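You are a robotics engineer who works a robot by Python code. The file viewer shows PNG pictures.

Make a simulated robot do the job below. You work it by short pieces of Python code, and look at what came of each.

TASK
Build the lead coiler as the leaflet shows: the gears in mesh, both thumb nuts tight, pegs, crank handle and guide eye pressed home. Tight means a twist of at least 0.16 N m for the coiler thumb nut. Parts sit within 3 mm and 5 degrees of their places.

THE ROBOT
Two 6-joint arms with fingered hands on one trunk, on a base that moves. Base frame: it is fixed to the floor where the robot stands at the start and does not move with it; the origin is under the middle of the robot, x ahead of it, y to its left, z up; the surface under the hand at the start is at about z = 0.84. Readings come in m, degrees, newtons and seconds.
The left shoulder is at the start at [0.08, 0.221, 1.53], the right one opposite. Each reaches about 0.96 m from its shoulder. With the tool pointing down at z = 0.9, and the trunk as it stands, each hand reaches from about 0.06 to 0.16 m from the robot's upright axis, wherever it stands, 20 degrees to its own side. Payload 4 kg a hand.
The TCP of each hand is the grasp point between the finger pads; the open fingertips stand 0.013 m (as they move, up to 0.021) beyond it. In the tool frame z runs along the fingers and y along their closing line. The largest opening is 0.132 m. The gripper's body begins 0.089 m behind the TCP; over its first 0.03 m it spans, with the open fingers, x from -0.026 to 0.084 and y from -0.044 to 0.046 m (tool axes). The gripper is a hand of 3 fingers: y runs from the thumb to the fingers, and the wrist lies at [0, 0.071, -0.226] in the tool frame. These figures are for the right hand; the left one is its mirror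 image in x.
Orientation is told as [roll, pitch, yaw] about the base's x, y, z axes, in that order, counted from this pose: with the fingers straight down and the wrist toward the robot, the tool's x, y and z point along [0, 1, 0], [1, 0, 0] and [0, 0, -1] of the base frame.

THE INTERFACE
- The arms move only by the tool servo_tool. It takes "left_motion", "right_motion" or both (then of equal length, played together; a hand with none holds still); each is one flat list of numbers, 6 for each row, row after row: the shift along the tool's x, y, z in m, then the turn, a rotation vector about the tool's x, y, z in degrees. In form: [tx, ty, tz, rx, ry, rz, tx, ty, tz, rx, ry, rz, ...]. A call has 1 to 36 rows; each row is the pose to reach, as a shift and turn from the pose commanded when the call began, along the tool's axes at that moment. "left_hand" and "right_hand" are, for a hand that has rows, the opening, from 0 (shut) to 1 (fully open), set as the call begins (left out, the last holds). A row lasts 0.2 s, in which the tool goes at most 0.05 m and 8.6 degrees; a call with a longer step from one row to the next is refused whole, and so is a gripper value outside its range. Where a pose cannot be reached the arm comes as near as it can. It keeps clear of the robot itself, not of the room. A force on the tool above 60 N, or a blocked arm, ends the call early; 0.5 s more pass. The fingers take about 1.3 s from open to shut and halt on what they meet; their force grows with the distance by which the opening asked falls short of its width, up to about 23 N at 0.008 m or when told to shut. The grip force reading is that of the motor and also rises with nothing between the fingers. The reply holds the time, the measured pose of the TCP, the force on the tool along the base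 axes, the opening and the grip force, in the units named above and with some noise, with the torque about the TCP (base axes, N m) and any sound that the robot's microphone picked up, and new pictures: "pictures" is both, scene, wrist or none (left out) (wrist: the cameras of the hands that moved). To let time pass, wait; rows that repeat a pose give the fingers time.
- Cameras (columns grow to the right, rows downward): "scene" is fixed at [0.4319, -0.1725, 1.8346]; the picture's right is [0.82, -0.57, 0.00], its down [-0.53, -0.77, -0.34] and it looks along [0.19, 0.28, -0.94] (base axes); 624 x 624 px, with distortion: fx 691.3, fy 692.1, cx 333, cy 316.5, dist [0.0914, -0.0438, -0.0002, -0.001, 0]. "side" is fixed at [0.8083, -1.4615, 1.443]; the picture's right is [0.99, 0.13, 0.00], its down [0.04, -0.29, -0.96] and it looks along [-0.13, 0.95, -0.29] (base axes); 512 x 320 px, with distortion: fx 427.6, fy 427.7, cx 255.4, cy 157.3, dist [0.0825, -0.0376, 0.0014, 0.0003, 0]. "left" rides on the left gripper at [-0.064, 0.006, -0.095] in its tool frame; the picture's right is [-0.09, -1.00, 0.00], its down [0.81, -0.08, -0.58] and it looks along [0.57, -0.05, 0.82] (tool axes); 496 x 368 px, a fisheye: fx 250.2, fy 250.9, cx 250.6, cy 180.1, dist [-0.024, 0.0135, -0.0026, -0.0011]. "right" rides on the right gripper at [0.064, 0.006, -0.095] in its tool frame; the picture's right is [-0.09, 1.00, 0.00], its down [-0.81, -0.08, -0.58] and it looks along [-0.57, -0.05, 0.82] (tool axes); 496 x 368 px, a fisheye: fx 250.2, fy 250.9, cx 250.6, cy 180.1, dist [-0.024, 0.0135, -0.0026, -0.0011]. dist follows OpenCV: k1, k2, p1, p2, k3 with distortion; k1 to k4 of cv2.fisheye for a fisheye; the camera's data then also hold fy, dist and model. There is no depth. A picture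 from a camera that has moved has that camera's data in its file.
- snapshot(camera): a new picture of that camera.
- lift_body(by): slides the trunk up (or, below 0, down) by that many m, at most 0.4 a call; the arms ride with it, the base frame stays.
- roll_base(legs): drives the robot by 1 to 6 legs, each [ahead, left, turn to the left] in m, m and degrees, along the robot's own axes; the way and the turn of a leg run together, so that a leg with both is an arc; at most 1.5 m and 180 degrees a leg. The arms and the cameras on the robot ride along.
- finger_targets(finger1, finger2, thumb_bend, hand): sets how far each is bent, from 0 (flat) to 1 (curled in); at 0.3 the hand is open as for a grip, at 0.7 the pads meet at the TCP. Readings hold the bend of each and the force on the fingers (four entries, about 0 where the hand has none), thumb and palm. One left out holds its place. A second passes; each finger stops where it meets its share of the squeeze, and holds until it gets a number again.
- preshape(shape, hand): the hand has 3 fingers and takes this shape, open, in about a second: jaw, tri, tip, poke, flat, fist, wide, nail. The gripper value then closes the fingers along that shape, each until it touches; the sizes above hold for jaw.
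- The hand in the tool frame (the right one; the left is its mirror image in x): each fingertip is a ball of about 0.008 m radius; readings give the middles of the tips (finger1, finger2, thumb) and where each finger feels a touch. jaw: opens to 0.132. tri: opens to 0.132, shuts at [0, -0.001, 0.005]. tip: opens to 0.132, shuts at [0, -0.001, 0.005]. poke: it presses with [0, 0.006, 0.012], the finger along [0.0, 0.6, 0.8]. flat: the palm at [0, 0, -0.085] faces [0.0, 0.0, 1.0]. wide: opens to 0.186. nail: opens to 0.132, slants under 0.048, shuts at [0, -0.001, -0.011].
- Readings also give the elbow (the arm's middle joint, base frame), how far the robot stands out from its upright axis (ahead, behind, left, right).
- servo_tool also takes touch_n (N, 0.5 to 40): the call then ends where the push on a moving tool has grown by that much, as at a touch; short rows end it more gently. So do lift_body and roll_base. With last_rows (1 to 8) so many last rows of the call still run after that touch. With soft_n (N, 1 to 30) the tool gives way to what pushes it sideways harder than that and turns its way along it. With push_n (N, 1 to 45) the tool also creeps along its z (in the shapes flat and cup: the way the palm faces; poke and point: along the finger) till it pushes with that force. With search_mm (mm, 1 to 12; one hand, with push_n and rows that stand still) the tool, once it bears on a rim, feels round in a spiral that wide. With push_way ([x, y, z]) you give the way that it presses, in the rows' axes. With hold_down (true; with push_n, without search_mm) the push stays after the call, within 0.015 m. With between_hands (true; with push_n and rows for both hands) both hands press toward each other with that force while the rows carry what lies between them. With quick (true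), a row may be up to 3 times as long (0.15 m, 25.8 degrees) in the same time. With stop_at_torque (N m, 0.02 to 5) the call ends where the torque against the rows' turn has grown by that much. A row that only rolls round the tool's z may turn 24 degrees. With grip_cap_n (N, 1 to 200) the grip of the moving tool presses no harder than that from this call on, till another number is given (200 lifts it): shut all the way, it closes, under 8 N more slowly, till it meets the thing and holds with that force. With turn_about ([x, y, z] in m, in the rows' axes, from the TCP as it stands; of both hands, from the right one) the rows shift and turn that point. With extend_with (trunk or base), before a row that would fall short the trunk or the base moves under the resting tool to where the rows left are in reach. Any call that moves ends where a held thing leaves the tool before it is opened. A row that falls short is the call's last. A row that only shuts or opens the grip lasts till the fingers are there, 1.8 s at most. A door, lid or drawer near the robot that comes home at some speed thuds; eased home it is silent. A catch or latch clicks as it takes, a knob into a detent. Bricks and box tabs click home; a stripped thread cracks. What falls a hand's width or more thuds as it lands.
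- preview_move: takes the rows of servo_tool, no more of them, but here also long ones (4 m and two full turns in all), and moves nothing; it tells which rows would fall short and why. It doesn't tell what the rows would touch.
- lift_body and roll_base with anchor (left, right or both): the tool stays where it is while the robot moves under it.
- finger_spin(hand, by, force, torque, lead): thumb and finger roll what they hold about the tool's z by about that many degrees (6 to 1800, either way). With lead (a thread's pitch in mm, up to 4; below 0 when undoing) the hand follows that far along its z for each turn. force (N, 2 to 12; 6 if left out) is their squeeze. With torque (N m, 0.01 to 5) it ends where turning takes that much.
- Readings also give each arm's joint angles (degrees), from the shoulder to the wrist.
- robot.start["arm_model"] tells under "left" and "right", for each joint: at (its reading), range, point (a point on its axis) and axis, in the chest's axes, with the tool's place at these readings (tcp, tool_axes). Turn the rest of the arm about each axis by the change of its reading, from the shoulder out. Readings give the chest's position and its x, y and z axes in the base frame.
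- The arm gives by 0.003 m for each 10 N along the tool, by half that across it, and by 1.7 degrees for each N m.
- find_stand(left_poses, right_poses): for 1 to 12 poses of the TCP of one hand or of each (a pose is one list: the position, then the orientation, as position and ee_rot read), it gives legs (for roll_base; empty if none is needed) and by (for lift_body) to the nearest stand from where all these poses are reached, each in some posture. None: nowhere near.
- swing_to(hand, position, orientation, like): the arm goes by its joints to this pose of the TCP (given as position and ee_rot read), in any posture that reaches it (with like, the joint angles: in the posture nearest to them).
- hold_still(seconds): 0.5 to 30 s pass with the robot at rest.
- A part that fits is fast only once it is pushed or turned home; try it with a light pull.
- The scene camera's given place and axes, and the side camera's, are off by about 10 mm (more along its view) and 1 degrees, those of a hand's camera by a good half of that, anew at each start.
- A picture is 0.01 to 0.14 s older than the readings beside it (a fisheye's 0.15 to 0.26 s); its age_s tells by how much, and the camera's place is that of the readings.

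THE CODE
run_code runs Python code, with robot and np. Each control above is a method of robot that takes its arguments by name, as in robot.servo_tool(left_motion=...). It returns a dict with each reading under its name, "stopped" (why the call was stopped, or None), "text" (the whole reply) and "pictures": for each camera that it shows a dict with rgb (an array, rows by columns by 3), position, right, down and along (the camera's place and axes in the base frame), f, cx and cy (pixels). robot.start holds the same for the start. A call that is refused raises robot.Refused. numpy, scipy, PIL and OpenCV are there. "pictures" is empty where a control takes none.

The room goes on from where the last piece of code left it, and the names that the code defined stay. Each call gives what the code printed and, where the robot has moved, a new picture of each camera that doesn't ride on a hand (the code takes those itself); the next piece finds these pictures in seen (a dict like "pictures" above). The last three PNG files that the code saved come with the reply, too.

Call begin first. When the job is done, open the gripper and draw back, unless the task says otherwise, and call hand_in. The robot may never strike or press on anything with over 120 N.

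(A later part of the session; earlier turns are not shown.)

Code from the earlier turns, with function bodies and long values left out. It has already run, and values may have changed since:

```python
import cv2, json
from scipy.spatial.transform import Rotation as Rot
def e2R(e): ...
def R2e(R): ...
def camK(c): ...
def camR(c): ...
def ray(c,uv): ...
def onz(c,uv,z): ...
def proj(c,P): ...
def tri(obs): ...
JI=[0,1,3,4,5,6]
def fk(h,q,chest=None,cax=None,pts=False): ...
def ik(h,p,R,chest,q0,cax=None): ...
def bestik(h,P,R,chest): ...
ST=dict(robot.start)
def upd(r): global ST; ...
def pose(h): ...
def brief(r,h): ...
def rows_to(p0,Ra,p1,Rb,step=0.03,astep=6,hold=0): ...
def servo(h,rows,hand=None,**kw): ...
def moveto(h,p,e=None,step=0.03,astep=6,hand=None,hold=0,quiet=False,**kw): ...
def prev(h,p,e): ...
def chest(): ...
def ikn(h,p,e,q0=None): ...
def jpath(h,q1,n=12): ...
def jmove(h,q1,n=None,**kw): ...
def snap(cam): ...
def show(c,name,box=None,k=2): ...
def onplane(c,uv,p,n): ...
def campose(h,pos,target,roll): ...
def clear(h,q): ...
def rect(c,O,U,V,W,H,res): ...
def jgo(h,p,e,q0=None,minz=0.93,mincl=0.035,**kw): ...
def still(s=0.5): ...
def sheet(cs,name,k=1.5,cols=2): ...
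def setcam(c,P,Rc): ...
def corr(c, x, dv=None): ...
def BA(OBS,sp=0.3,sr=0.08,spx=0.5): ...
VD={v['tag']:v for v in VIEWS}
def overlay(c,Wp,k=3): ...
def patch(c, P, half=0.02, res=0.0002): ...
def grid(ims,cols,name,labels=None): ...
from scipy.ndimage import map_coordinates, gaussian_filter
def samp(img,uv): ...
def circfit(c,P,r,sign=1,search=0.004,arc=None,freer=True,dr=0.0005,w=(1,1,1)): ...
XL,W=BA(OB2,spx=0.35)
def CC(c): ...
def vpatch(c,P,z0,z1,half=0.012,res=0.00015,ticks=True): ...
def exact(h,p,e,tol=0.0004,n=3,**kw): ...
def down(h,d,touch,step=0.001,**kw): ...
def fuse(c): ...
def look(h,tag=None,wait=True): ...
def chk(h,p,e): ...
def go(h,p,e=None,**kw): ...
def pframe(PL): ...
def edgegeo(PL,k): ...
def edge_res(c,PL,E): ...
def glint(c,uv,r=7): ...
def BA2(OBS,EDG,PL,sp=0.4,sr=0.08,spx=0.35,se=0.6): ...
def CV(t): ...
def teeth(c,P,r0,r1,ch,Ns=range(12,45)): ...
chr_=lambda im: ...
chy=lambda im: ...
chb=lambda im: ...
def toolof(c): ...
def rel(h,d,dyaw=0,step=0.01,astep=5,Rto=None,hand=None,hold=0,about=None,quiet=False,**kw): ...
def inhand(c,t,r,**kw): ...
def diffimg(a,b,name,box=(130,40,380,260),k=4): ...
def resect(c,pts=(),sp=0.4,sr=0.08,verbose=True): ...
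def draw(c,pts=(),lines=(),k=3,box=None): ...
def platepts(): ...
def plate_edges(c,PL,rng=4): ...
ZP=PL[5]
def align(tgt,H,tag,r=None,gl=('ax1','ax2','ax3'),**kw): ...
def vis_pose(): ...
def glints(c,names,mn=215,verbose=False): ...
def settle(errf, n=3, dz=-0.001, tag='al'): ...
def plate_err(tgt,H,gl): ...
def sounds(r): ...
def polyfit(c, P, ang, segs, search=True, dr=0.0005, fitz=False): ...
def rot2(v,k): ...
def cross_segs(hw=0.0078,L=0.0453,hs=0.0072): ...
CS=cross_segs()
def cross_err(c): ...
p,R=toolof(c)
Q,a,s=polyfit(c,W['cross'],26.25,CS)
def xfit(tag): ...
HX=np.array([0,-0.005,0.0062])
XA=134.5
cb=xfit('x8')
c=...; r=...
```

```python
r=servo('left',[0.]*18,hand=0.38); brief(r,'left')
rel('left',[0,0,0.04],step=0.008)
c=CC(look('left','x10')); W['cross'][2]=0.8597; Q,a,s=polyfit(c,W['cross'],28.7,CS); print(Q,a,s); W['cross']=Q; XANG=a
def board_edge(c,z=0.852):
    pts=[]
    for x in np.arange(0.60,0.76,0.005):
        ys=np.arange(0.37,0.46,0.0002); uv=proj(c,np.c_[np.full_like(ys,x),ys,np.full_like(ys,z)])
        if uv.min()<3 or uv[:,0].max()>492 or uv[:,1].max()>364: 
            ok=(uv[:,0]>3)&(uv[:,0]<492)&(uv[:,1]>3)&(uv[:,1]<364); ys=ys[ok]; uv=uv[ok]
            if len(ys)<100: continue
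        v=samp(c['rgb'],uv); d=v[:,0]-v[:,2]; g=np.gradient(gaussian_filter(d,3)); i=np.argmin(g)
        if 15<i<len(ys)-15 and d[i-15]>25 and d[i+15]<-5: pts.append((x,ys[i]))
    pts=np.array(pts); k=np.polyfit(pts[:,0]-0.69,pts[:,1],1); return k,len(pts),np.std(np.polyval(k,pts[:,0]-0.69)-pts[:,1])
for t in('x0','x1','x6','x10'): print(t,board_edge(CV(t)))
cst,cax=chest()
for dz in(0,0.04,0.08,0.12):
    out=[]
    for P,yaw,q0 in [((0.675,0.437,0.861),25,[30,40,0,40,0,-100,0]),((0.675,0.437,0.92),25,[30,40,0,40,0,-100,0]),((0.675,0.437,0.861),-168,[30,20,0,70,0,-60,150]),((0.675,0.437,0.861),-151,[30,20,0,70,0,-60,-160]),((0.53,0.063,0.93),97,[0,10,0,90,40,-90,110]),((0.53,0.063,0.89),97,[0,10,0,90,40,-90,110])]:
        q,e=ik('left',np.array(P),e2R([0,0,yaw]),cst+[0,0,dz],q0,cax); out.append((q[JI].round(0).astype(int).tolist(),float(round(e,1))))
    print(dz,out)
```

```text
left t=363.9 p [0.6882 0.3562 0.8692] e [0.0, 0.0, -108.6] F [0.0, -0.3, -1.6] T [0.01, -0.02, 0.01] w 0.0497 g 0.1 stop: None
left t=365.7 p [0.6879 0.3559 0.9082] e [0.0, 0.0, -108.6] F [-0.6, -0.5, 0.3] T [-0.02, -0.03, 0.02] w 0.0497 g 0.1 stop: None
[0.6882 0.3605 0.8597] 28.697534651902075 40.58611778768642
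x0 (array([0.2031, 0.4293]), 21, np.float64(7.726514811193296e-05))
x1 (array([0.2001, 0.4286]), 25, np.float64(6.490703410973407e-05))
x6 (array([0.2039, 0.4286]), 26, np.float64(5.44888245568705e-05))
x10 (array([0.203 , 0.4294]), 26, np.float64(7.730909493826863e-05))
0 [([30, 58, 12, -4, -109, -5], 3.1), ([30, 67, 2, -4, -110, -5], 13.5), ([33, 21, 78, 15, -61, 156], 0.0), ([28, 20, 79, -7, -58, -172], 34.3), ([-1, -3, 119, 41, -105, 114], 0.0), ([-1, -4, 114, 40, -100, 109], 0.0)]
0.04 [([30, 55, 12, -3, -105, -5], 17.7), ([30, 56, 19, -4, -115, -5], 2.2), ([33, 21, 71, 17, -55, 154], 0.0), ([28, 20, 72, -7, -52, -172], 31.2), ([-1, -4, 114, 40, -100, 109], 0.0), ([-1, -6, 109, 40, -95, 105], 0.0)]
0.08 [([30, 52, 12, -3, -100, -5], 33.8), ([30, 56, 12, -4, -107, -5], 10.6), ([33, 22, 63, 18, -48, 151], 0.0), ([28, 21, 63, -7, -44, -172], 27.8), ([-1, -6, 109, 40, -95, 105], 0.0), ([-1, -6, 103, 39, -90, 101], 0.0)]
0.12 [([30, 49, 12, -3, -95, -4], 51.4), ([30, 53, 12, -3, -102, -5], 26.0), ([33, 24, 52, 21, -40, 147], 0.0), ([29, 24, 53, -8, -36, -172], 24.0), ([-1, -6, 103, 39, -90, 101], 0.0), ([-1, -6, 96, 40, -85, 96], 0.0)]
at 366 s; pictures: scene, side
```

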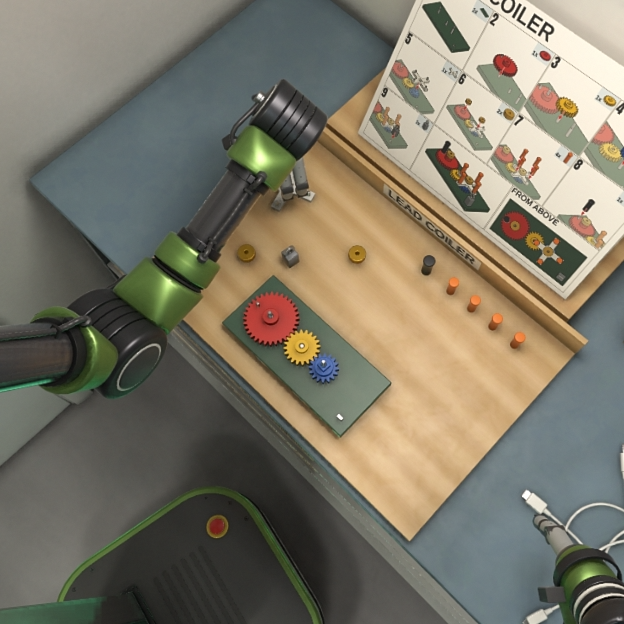

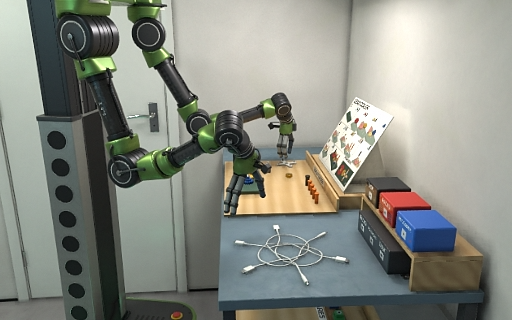

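```python
nE=np.array([np.cos(np.radians(101.5)),np.sin(np.radians(101.5)),0]); PE=np.array([0.69,0.429,0.852])
Rg=e2R([0,0,XANG-135])
go('left',np.r_[W['cross'][:2]+(Rg@[0,0.0047,0])[:2],0.880],Rg,hand=0.39)
def cross_err(c):
    Q,a,s=polyfit(c,W['cross'],XANG,CS); p,R=toolof(c); print('  tcp',p,R2e(R).round(2),'ang %.2f'%a,end=''); return c,Q-(p+R@[0,-0.0047,0])
c=settle(cross_err,n=2,dz=-0.0015)
r=down('left',0.014,2.0,step=0.00065)
rel('left',[0,0,0.0005],hold=1)
r=servo('left',[0.]*24,hand=0.32,grip_cap_n=3); brief(r,'left'); print(r['left_finger forces'])
# slide and turn about the cross's middle
p0,Ra=pose('left'); Hc=np.array([0,-0.0047,0.0065]); dist=(PE-W['cross'])@nE-0.009; print(dist)
def about_rows(h,H,d,dyaw,n):
    p0,Ra=pose(h); rows=[]
    for i in range(1,n+1):
        Rb=Rot.from_euler('z',dyaw*i/n,degrees=True).as_matrix()@Ra; p=p0+Ra@H+np.array(d)*i/n-Rb@H
        rows.append(np.r_[Ra.T@(p-p0),np.degrees(Rot.from_matrix(Ra.T@Rb).as_rotvec())])
    return [float(x) for x in np.concatenate(rows)]
r=servo('left',about_rows('left',Hc,nE*(dist-0.012),101.5-90-XANG,24),touch_n=5); brief(r,'left')
c=CC(look('left','x11')); p,R=toolof(c); Q,a,s=polyfit(c,np.r_[(p+R@Hc)[:2],0.8597],11.5,CS); print(Q,a,s,'inside by',(PE-Q)@nE,board_edge(c)); show(c,'l.png')
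```

```text
left t=367.0 p [0.687  0.3551 0.8791] e [0.2, 0.1, -106.4] F [0.0, -0.6, 0.6] T [-0.01, 0.0, 0.0] w 0.05 g 0.1 stop: None
  tcp [0.6869 0.3551 0.8791] [   0.17    0.11 -106.37] ang 28.73  err mm [ -0.27   0.22 -19.41]
  tcp [0.6852 0.3551 0.8789] [   0.15    0.08 -106.45] ang 28.68  err mm [  0.58   0.2  -19.18]
left t=373.8 p [0.6868 0.3554 0.8675] e [0.2, 0.1, -106.4] F [0.4, -0.7, 0.4] T [-0.03, -0.01, -0.01] w 0.0508 g 0.0 stop: stopped in row 20 (left hand): the force on the tool changed by as much as was asked; the commanded pose now lies on the row's line, as far along as the tool got
left t=374.3 p [0.6879 0.3565 0.8672] e [0.2, 0.1, -106.4] F [-0.8, 0.1, 0.4] T [0.02, -0.03, 0.04] w 0.0514 g 0.0 stop: None
left t=375.9 p [0.6878 0.3564 0.8673] e [0.2, 0.1, -106.4] F [-0.2, 0.0, -0.1] T [-0.03, -0.03, 0.03] w 0.042 g 0.0 stop: None
[0.0, 0.2, 0.0, 0.0, 0.0, 0.0]
0.05772820884983284
left t=381.2 p [0.6769 0.4015 0.8674] e [0.0, 0.1, -123.3] F [0.5, 0.4, -0.2] T [0.0, 0.01, 0.02] w 0.042 g 0.0 stop: None
[0.6808 0.4042 0.8597] 9.399053116349624 39.94359672743754 inside by 0.02250508323697151 (array([0.08  , 0.4234]), 2, np.float64(0.0))
at 382 s; pictures: scene, side, l.png
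```

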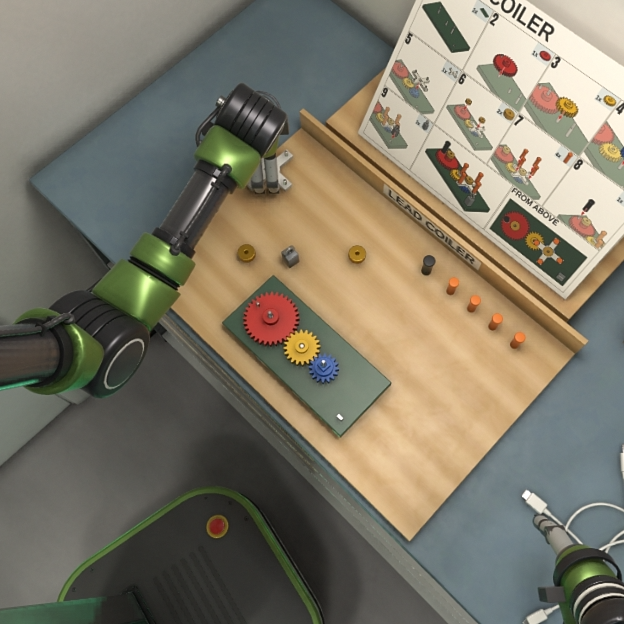

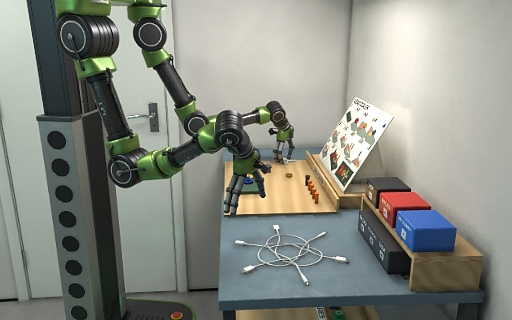

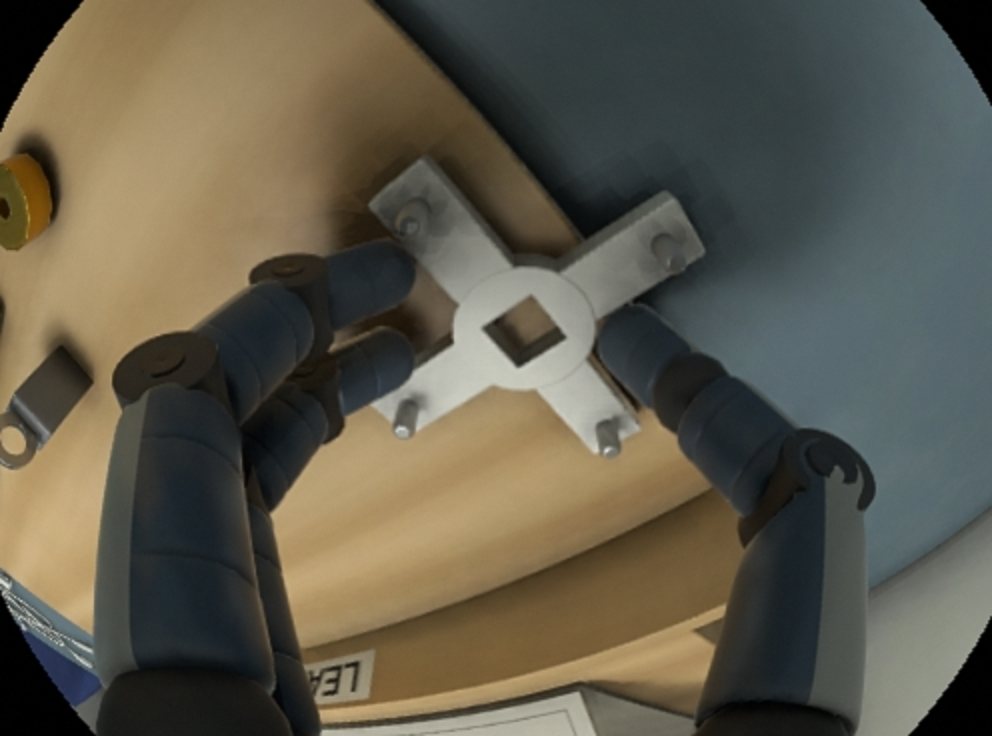

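```python
r=servo('left',about_rows('left',Hc,nE*0.0132,0,10),touch_n=5); brief(r,'left')
r=servo('left',[0.]*18,hand=0.39)
rel('left',[0,0,0.04],step=0.006)
c=CC(look('left','x12')); p,R=toolof(c); Q,a,s=polyfit(c,np.r_[(Q+nE*0.0132)[:2],0.8597],9.4,CS); print(Q,a,s,'inside by',(PE-Q)@nE); show(c,'l.png'); W['cross']=Q; XANG=a
jgo('left',(0.63,0.33,1.04),[5,-10,-120],minz=0.885)
q,e=ikn('left',(0.64,0.36,1.03),[0,0,-175],[25,10,0,100,15,-85,160]); print(q,e,clear('left',q))
for p,R in jpath('left',q,8): print(p,R2e(R).round(0))
```

```text
left t=384.2 p [0.6734 0.4138 0.8674] e [0.1, 0.2, -123.4] F [-0.7, -0.2, 0.0] T [0.02, -0.01, 0.01] w 0.042 g 0.1 stop: None
left t=387.3 p [0.6753 0.4145 0.9055] e [0.1, 0.3, -123.4] F [0.4, -0.1, 1.1] T [0.01, 0.0, -0.02] w 0.0515 g 0.1 stop: None
[0.6772 0.4178 0.8597] 9.4888611475684 48.2769042055147 inside by 0.008468244749764778
left t=389.8 p [0.6343 0.3288 1.0378] e [5.1, -10.1, -120.3] F [0.8, -0.1, -0.2] T [-0.02, -0.02, -0.01] w 0.0518 g 0.0 stop: None
[22.6, 21.3, 0.0, 110.3, -14.8, -104.1, -147.7]
[ 28.5664  18.6853   0.     110.5715  14.8185 -91.7033 161.9908] 1.8005726342099137e-11 (np.float64(0.13769509341347738), np.float64(1.013819838276667))
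[0.6299 0.3311 1.0413] [   5.  -10. -120.]
[0.6917 0.3136 1.0574] [ 26. -19. -94.]
[0.743  0.3311 1.0896] [ 40. -38. -68.]
[0.7655 0.3761 1.1195] [ 39. -60. -36.]
[0.7535 0.4284 1.1299] [-13. -72.  44.]
[0.7162 0.4632 1.1139] [-47. -53. 106.]
[0.6726 0.4623 1.0792] [-42. -29. 133.]
[0.6429 0.423  1.0445] [-25.  -9. 158.]
[0.64 0.36 1.03] [   0.   -0. -175.]
at 390 s; pictures: scene, side, l.png
```

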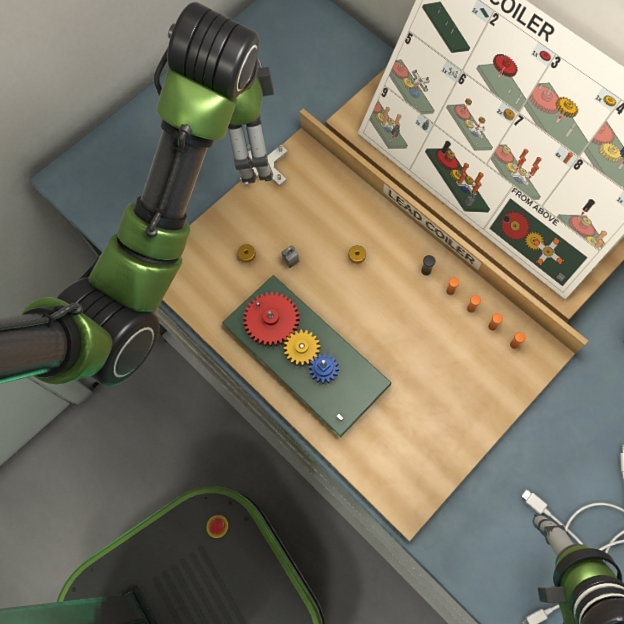

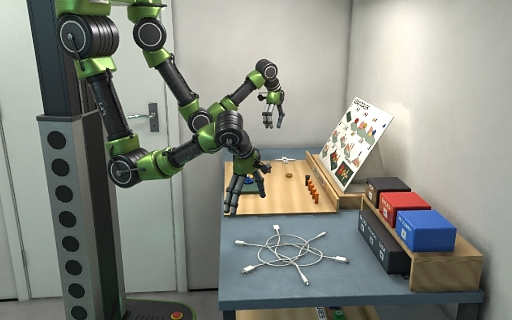

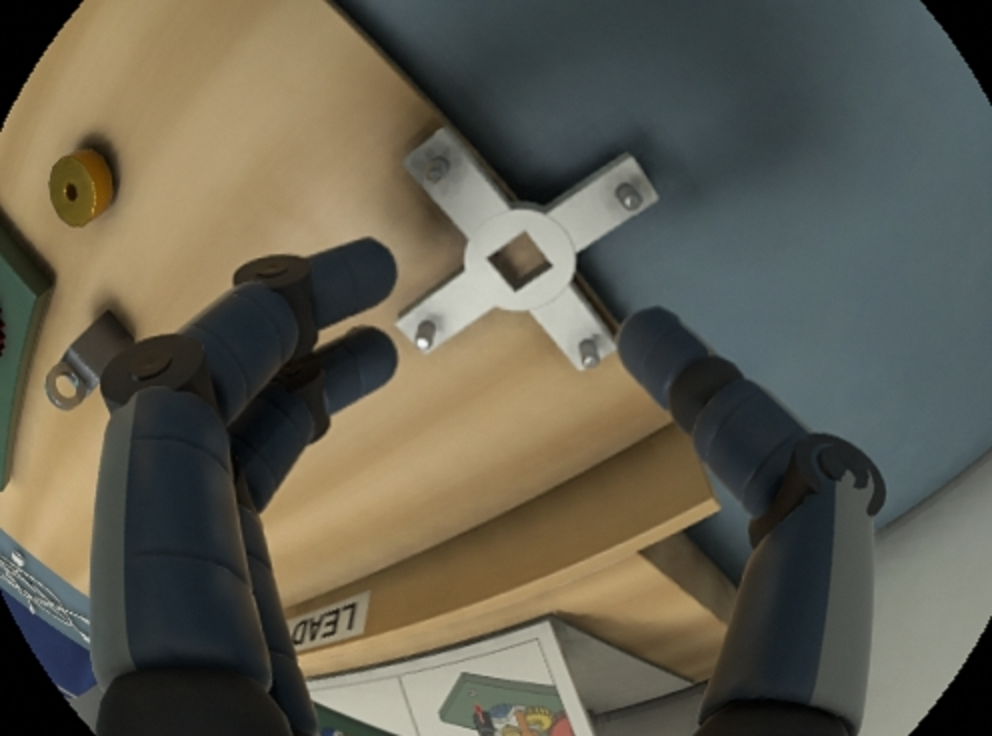

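```python
jmove('left',q)
ad=np.array([np.cos(np.radians(XANG+90)),np.sin(np.radians(XANG+90)),0]); Rg=e2R([0,0,XANG+180])
go('left',np.r_[(W['cross']+ad*0.0315)[:2],0.93],Rg,hand=0.23)
go('left',np.r_[(W['cross']+ad*0.0315)[:2],0.888],Rg,step=0.01)
def cross_err(c):
    Q,a,s=polyfit(c,W['cross'],XANG,CS); p,R=toolof(c); print('  tcp',p,R2e(R).round(2),'ang %.2f sc %.0f'%(a,s),end=''); return c,Q-(p+R@[0.0315,0,0])
c=settle(cross_err,n=3,dz=-0.0015); show(c,'l.png',k=3)
```

```text
Traceback (most recent call last):
  File "code67", line 2, in <module>
    jmove('left',q)
    ~~~~~^^^^^^^^^^
  File "code7", line 9, in jmove
    r=servo(h,[float(x) for x in rows],**kw); brief(r,h); print(r[h+'_joint angles']); return r
  File "code5", line 21, in servo
    return upd(robot.servo_tool(**a,**kw))
               ~~~~~~~~~~~~~~~~^^^^^^^^^^
Refused: row 17 steps farther than a row can; nothing moved
at 390 s; pictures: scene, side
```

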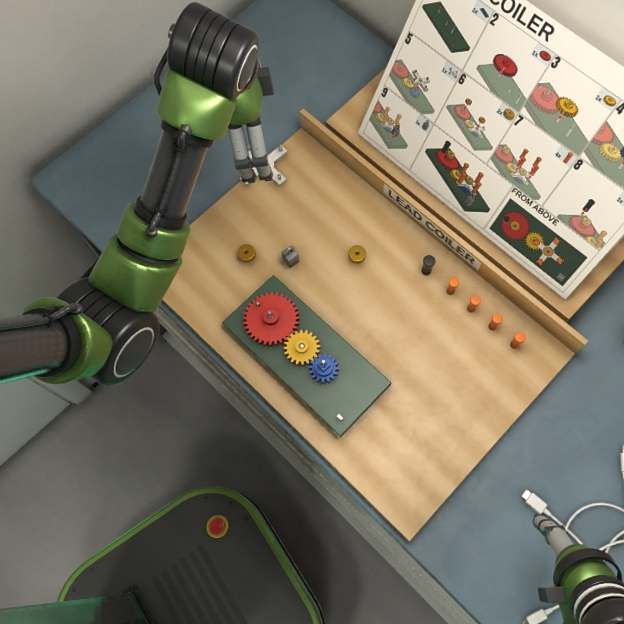

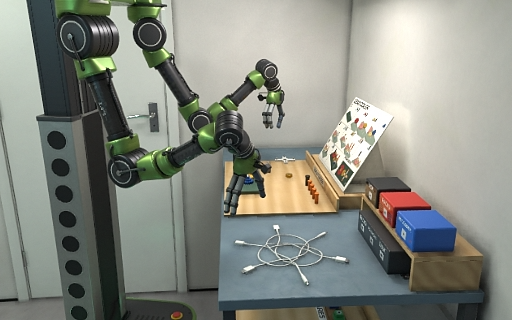

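```python
def jmove2(h,q):
    jmove(h,(np.array(ST[h+'_joint angles'])+q)/2); return jmove(h,q)
jmove2('left',q)
ad=np.array([np.cos(np.radians(XANG+90)),np.sin(np.radians(XANG+90)),0]); Rg=e2R([0,0,XANG+180])
go('left',np.r_[(W['cross']+ad*0.0315)[:2],0.93],Rg,hand=0.23)
go('left',np.r_[(W['cross']+ad*0.0315)[:2],0.890],Rg,step=0.01)
def cross_err(c):
    Q,a,s=polyfit(c,W['cross'],XANG,CS); p,R=toolof(c); print('  tcp',p,R2e(R).round(2),'ang %.2f sc %.0f'%(a,s),end=''); return c,Q-(p+R@[0.0315,0,0])
c=settle(cross_err,n=3,dz=-0.0015); show(c,'l.png',k=3)
```

```text
left t=396.2 p [0.758  0.4275 1.1245] e [-11.7, -71.6, 42.7] F [-0.3, 0.2, -0.1] T [0.0, 0.01, -0.04] w 0.0518 g 0.1 stop: None
[25.6, 20.0, 0.0, 110.2, -0.1, -97.8, 7.1]
left t=402.5 p [0.6438 0.3588 1.027 ] e [-0.1, -0.4, -175.0] F [0.2, -0.3, -0.1] T [0.0, 0.02, 0.01] w 0.0518 g 0.0 stop: None
[28.5, 18.8, 0.0, 110.5, 14.7, -92.0, 162.1]
left t=404.2 p [0.6731 0.4466 0.9313] e [0.3, 0.3, -170.4] F [0.0, -0.2, -0.6] T [-0.02, 0.03, -0.01] w 0.0314 g 0.0 stop: None
left t=406.2 p [0.6709 0.4506 0.8885] e [-0.1, -0.1, -170.6] F [-0.2, 0.8, -0.3] T [-0.02, 0.02, 0.01] w 0.0314 g 0.1 stop: None
  tcp [0.6714 0.4507 0.889 ] [  -0.07   -0.11 -170.49] ang 9.55 sc 41  err mm [  1.13  -2.32 -29.3 ]
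  tcp [0.673  0.4475 0.8883] [  -0.06   -0.1  -170.52] ang 9.44 sc 42  err mm [  0.18  -0.2  -28.62]
  tcp [0.6718 0.4481 0.8864] [  -0.08   -0.03 -170.49] ang 9.51 sc 41  err mm [  0.57   0.03 -26.68]
at 410 s; pictures: scene, side, l.png
```

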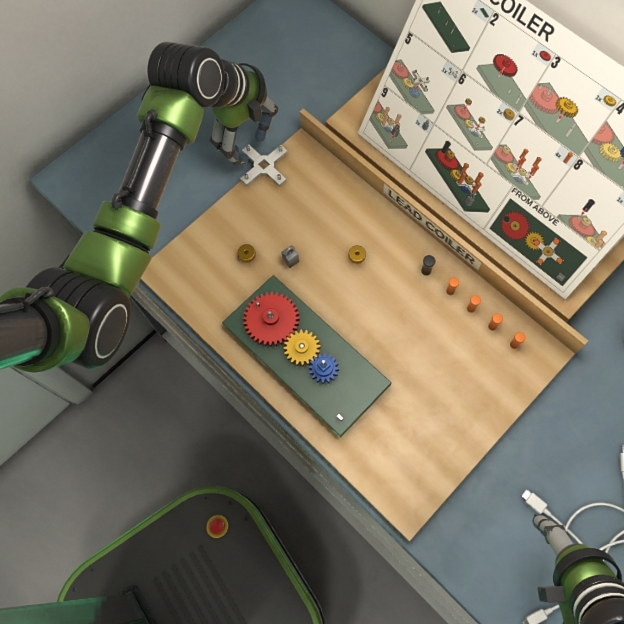

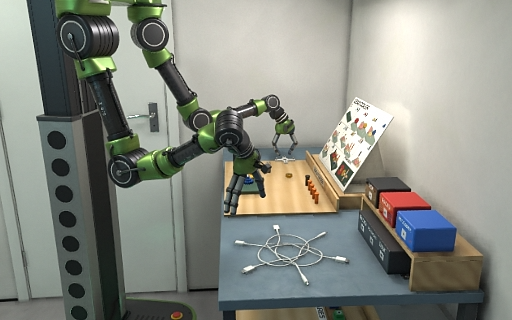

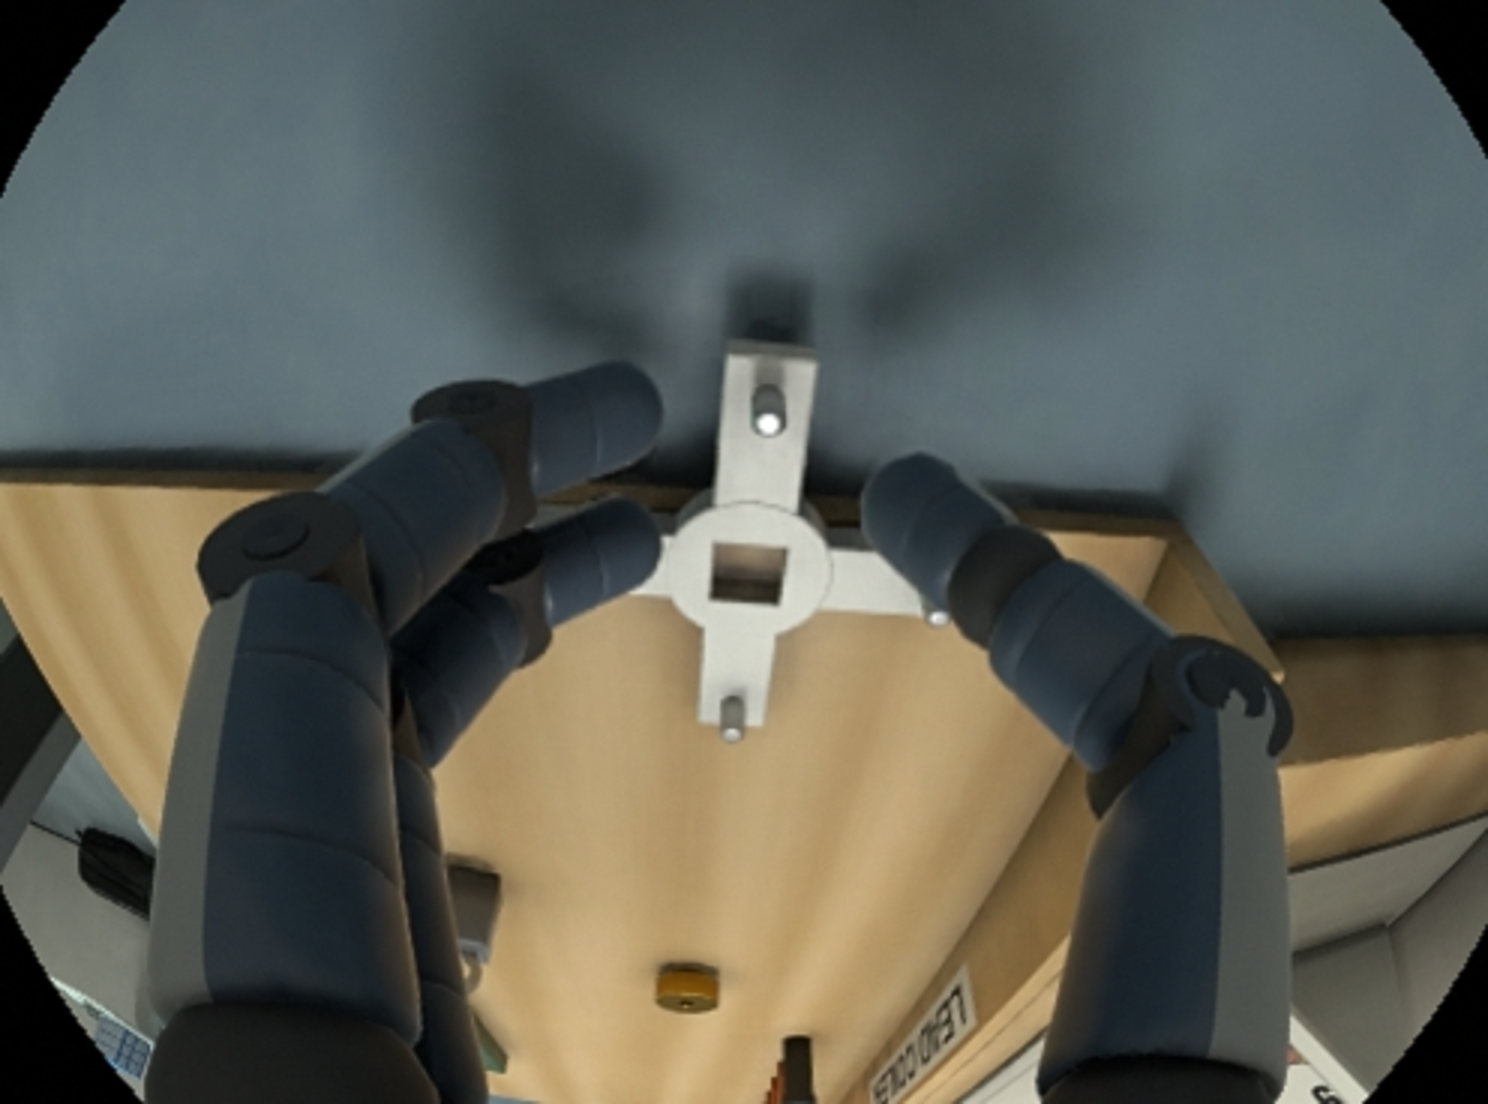

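```python
rel('left',[0,0,-0.014],step=0.004)
c=CC(look('left','x13')); p,R=toolof(c); print(p,cross_err(c)[1])
r=down('left',p[2]-0.8608,2.0,step=0.0006); print(r['left_finger forces'],r.get('left_touch'))
c=CC(look('left','x14')); p,R=toolof(c); print(p,cross_err(c)[1]); show(c,'a.png',k=3)
```

```text
left t=410.8 p [0.6725 0.4472 0.8707] e [-0.1, -0.1, -170.5] F [-0.1, 0.5, 0.0] T [0.02, -0.03, 0.0] w 0.0314 g 0.1 stop: None
  tcp [0.6725 0.4473 0.8709] [  -0.06   -0.11 -170.54] ang 9.50 sc 47[0.6725 0.4473 0.8709] [ 0.      0.0001 -0.0112]
left t=415.1 p [0.6727 0.4481 0.8609] e [-0.1, -0.1, -170.6] F [0.3, 0.9, -0.3] T [-0.04, -0.02, -0.03] w 0.0314 g 0.1 stop: None
[0.0, 0.0, 0.1, 0.1, 0.0, 0.0] None
  tcp [0.6728 0.4484 0.8612] [  -0.04   -0.11 -170.41] ang 9.63 sc 56[0.6728 0.4484 0.8612] [ 0.0003 -0.0006 -0.0015]
at 416 s; pictures: scene, side, a.png
```

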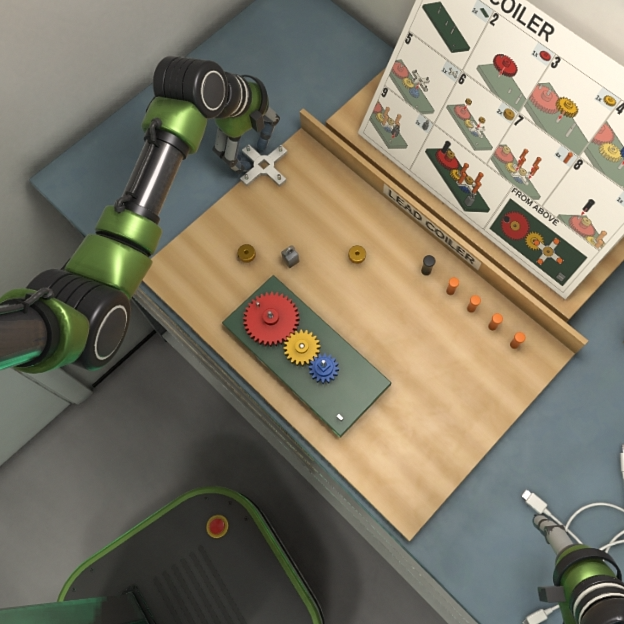

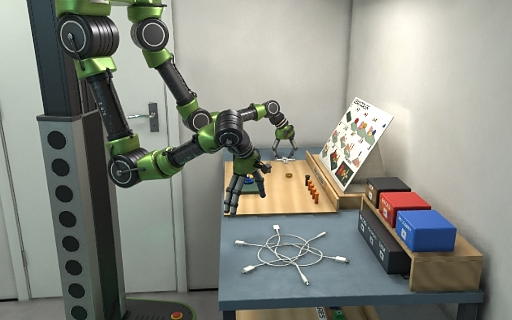

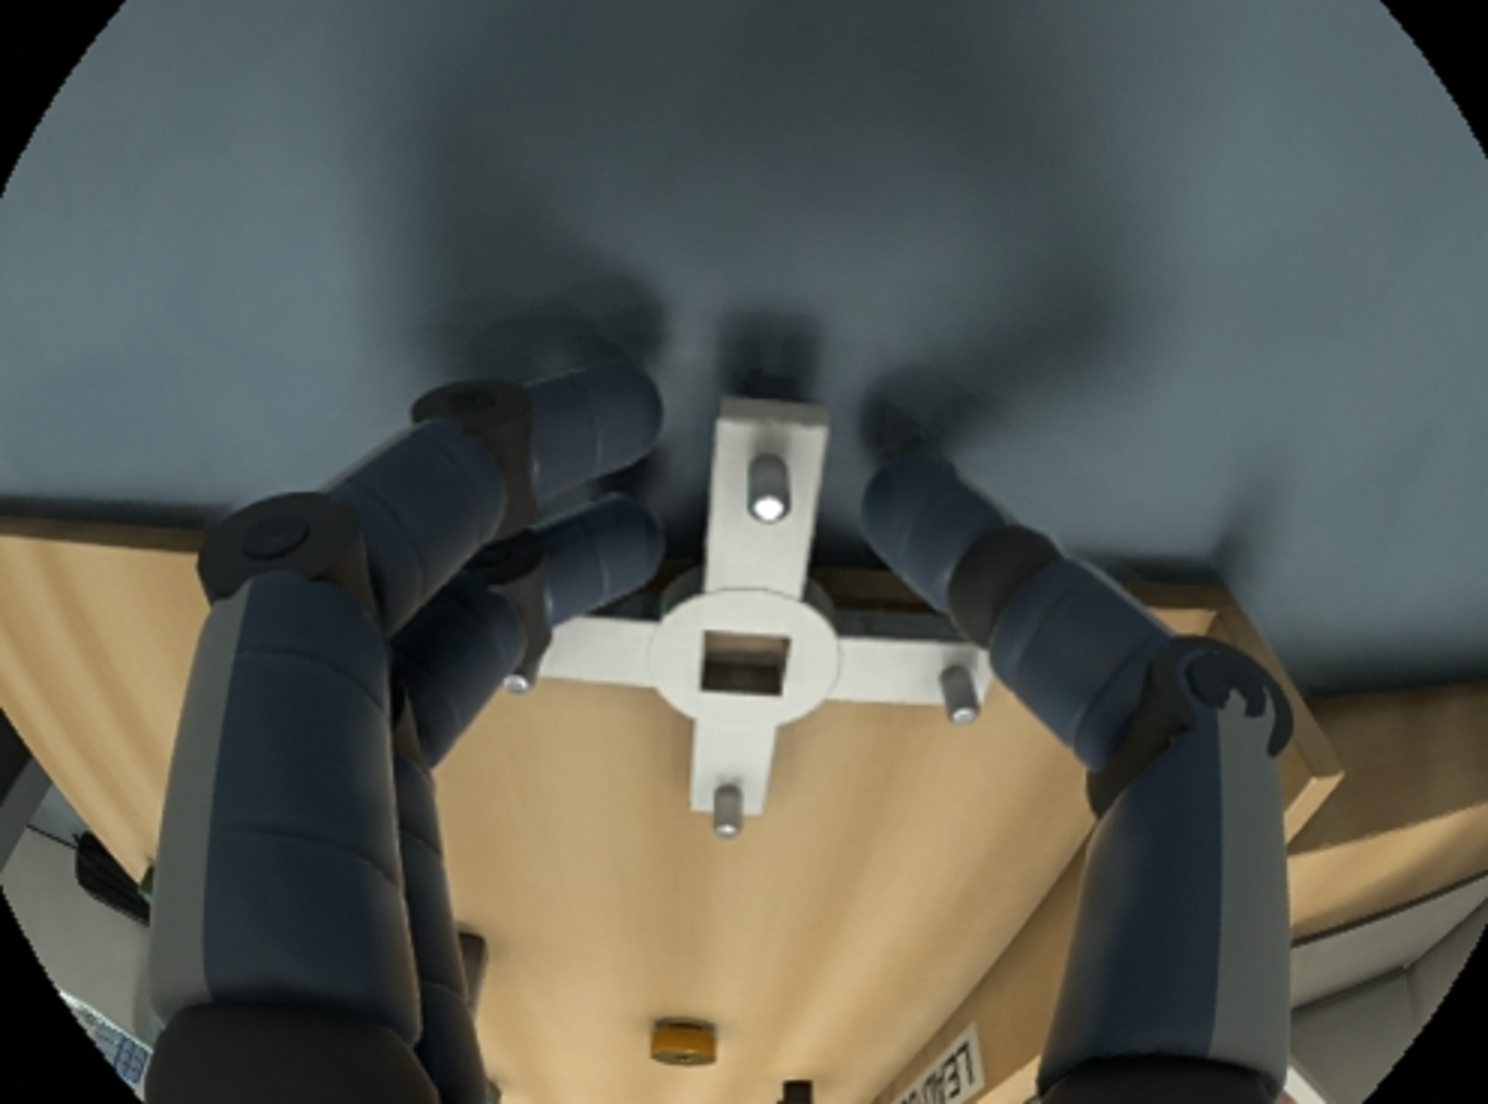

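```python
rel('left',[0.0,-0.0008,-0.0006],hold=1)
r=servo('left',[0.]*42,hand=0.0,grip_cap_n=10); brief(r,'left'); print(r['left_finger forces'],r['left_fingertips'],r.get('left_touch'))
HX=np.array([0.0315,0,0.0009]); XA=180
cb=xfit('x15')
for i in range(3):
    r=rel('left',[0,0,0.002],hold=3); print(r['left_finger forces'],r.get('left_touch')); c=xfit('x16')
    if r['stopped'] or r['left_width']<0.008: break
diffimg(cb,c,'d.png',box=(130,90,400,310)); show(c,'l.png',k=3)
```

```text
left t=416.1 p [0.6728 0.4468 0.8603] e [-0.1, -0.1, -170.5] F [-0.3, -0.7, 0.3] T [0.02, 0.01, -0.02] w 0.0314 g 0.1 stop: None
left t=418.2 p [0.6728 0.4466 0.8603] e [-0.1, -0.1, -170.6] F [0.2, -0.5, 0.1] T [0.02, 0.03, 0.01] w 0.0145 g 9.7 stop: None
[5.0, 4.3, 0.0, 0.0, 9.1, 0.0] [[-0.0113, 0.0125, 0.0043], [0.0124, 0.0135, 0.0056], [-0.0001, -0.0153, 0.0024]] [[-0.0123, 0.0077, 0.0046], [0.0116, 0.0082, 0.0038], [0.0006, -0.0077, 0.0036]]
  tcp [0.6723 0.4467 0.8607] in hand [32.09 -0.22  0.9 ] [29.75 -0.11 -1.42] ang 179.88 score 44
left t=419.6 p [0.6731 0.4466 0.8614] e [-0.1, -0.1, -170.5] F [-1.1, -0.3, -0.6] T [-0.01, 0.03, 0.01] w 0.0145 g 10.0 stop: None
[5.0, 4.3, 0.0, 0.0, 9.2, 0.1] [[-0.0117, 0.0078, 0.0051], [0.012, 0.008, 0.0046], [-0.0003, -0.0076, 0.0036]]
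  tcp [0.6721 0.447  0.8627] in hand [32.14 -0.13  0.9 ] [29.96 -0.01 -1.24] ang 179.81 score 44
left t=421.2 p [0.6723 0.4474 0.8643] e [-0.1, -0.1, -170.6] F [0.0, 0.7, 0.1] T [0.03, 0.0, 0.01] w 0.0145 g 10.1 stop: None
[5.0, 4.3, 0.0, 0.1, 9.0, 0.0] [[-0.012, 0.0079, 0.0045], [0.0121, 0.0079, 0.004], [-0.0003, -0.0085, 0.0032]]
  tcp [0.6726 0.4468 0.8637] in hand [31.52 -0.33  0.9 ] [30.19 -0.26 -0.5 ] ang 179.53 score 44
left t=422.6 p [0.6739 0.4472 0.8667] e [-0.1, -0.1, -170.5] F [0.3, 0.4, 1.0] T [0.02, 0.0, 0.03] w 0.0142 g 9.6 stop: None
[5.0, 4.0, 0.1, 0.0, 8.8, 0.1] [[-0.0118, 0.0071, 0.0051], [0.0121, 0.008, 0.0041], [0.0006, -0.0094, 0.0043]]
  tcp [0.6728 0.447  0.8664] in hand [31.52 -0.34  0.9 ] [30.13 -0.27 -0.56] ang 179.53 score 47
at 423 s; pictures: scene, side, d.png, l.png
```

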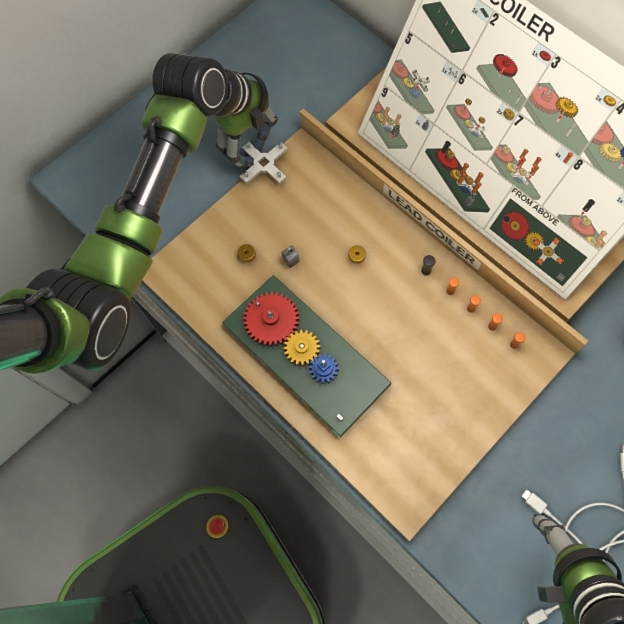

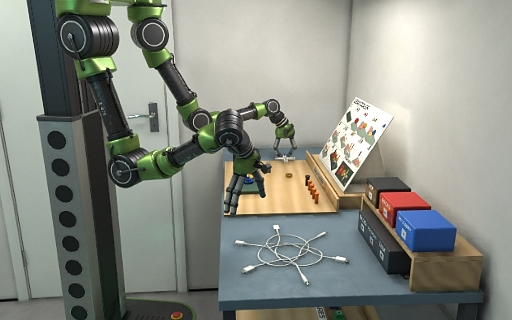

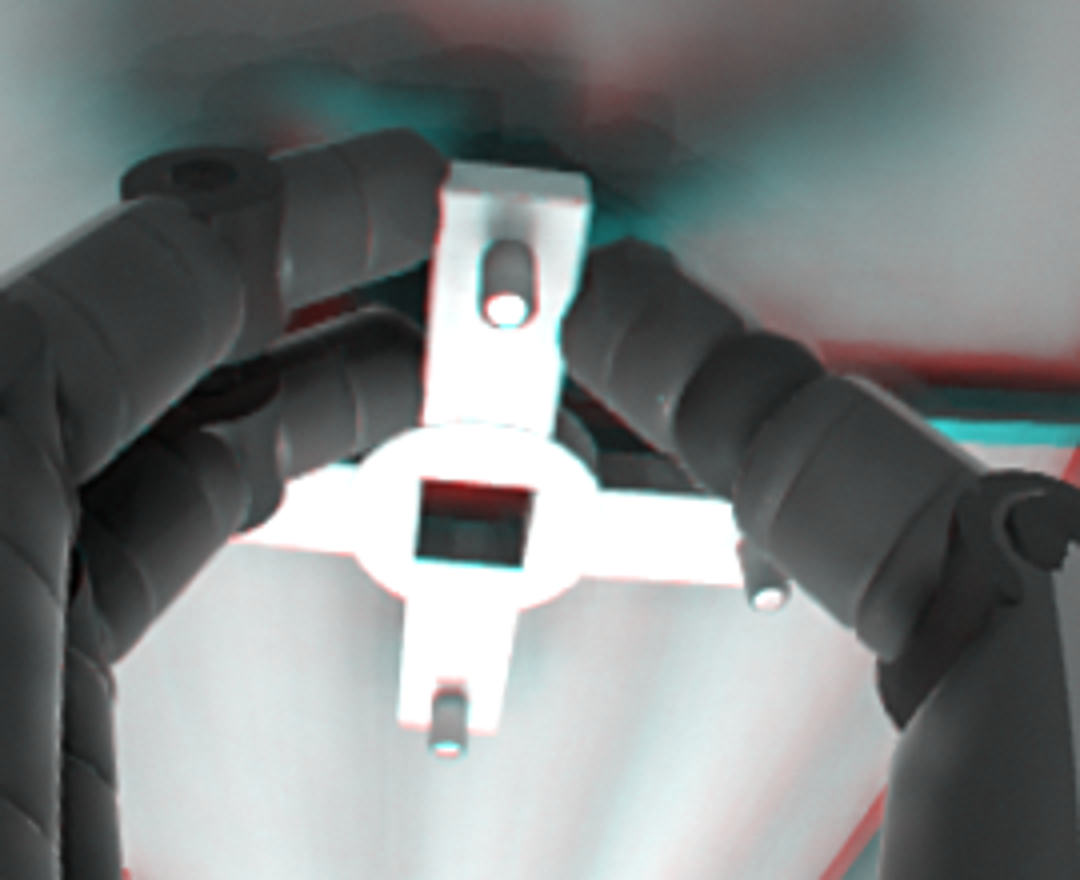

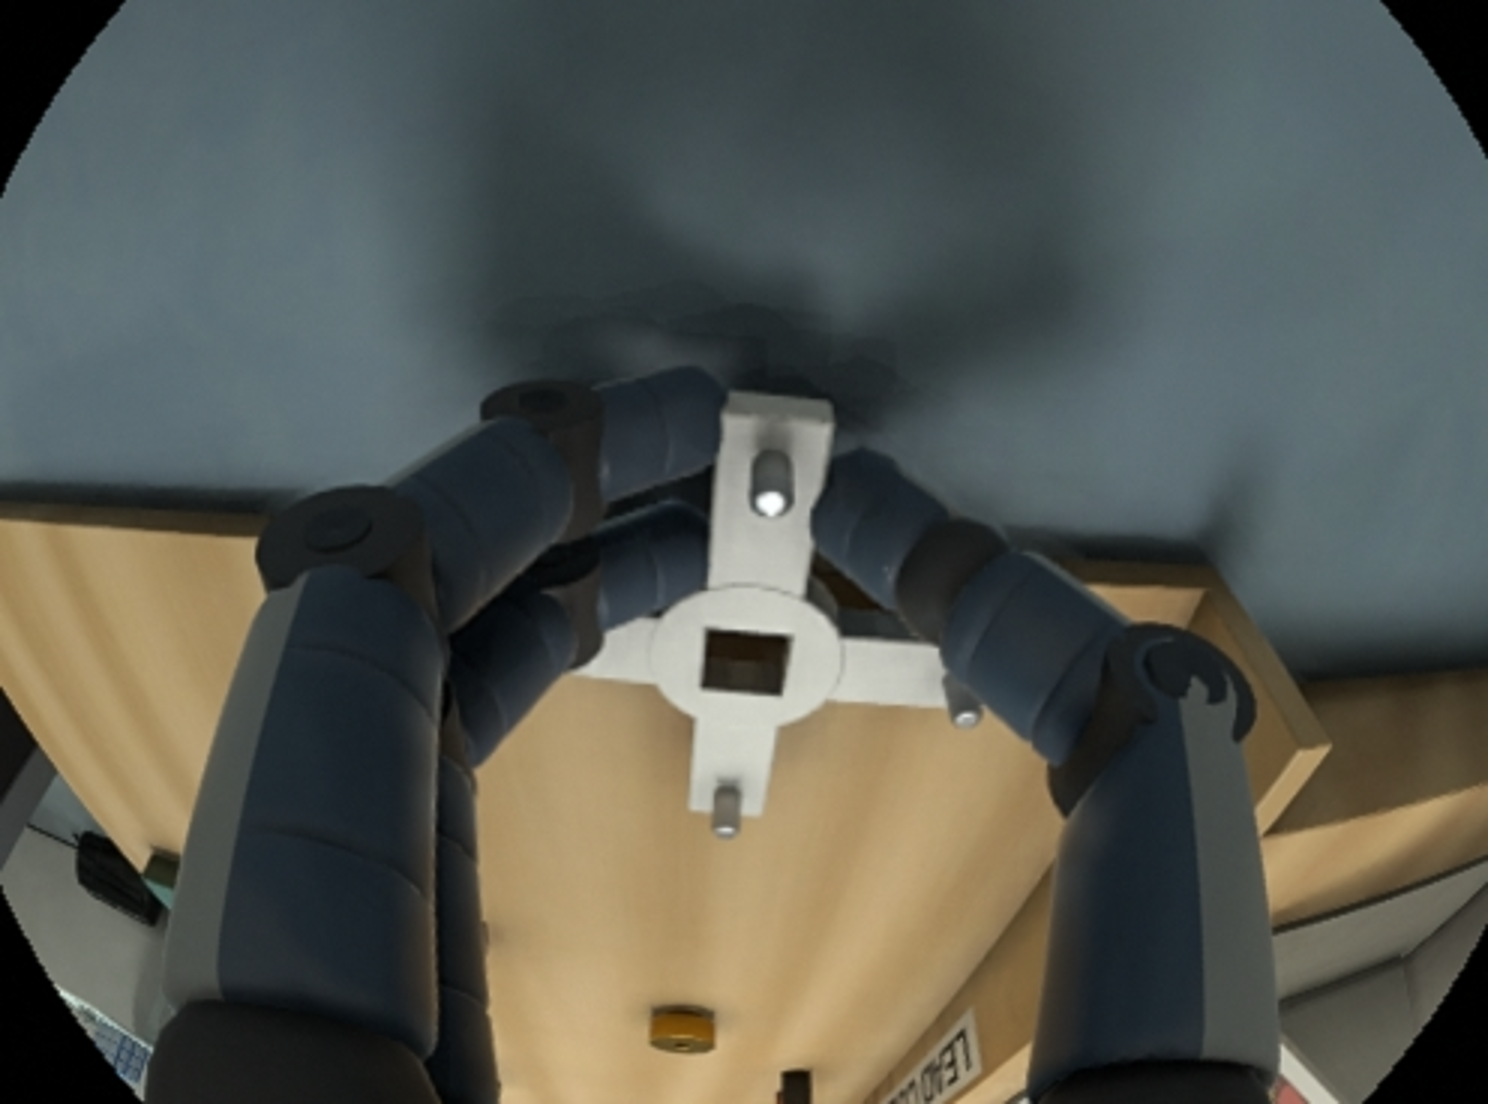

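```python
rel('left',[0,0,0.09],step=0.012)
HX=np.array([0.0319,-0.00033,0.0013]); XA=179.53
go('left',(0.66,0.25,0.957),[0,0,145],step=0.015,astep=3)
Rp=e2R([0,0,97.2])
go('left',np.r_[W['ax3'][:2]-(Rp@HX)[:2],0.95],Rp,step=0.015,astep=3)
c=xfit('x17'); c=resect(c,glints(c,['ax2','ax1'])); show(c,'l.png',k=3)
def sq_segs(hs):
    return [(rot2((hs,-hs),k),rot2((hs,hs),k),rot2((1,0),k)) for k in range(4)]
ims=[]
for cc in (c,resect(CC(VD['b5']))):
    print(teeth(cc,np.r_[W['ax3'][:2],ZP+0.010],0.018,0.022,chb))
    im=patch(cc,np.r_[W['ax3'][:2],ZP+0.026],0.028,0.0001); n=im.shape[0]//2; im=np.clip(im*1.6,0,255).astype(np.uint8)
    for k in range(4):
        a=np.radians(6.7+45+90*k); cv2.circle(im,(n-int(99*np.sin(a)),n-int(99*np.cos(a))),2,(0,255,255),-1)
    ims.append(im)
grid(ims,2,'a.png')
```

```text
left t=425.3 p [0.6723 0.4467 0.9562] e [-0.2, -0.1, -170.6] F [0.6, -0.3, -0.4] T [0.0, 0.0, 0.01] w 0.0142 g 9.8 stop: None
left t=428.8 p [0.6607 0.251  0.9576] e [0.1, -0.2, 145.2] F [0.0, -0.5, -0.8] T [0.01, -0.02, -0.02] w 0.0142 g 9.8 stop: None
left t=432.8 p [0.5912 0.0694 0.9498] e [0.0, 0.0, 97.4] F [0.6, -0.1, -0.5] T [-0.04, 0.01, 0.01] w 0.0142 g 9.9 stop: None
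  tcp [0.5909 0.0692 0.9506] in hand [32.4  -0.51  1.3 ] [30.93 -0.38 -0.21] ang 179.70 score 21
resect [21  8  0  0] [-0.08  0.49 -0.    0.08  0.01 -0.02] edge res [-0.03, -0.03]
resect [15  0 49  0] [ 0.02 -0.31  0.23 -0.03 -0.01 -0.07] edge res [0.03, -0.02]
(19, np.float64(5.53), np.float64(1.4))
(16, np.float64(6.71), np.float64(15.7))
at 433 s; pictures: scene, side, l.png, a.png
```

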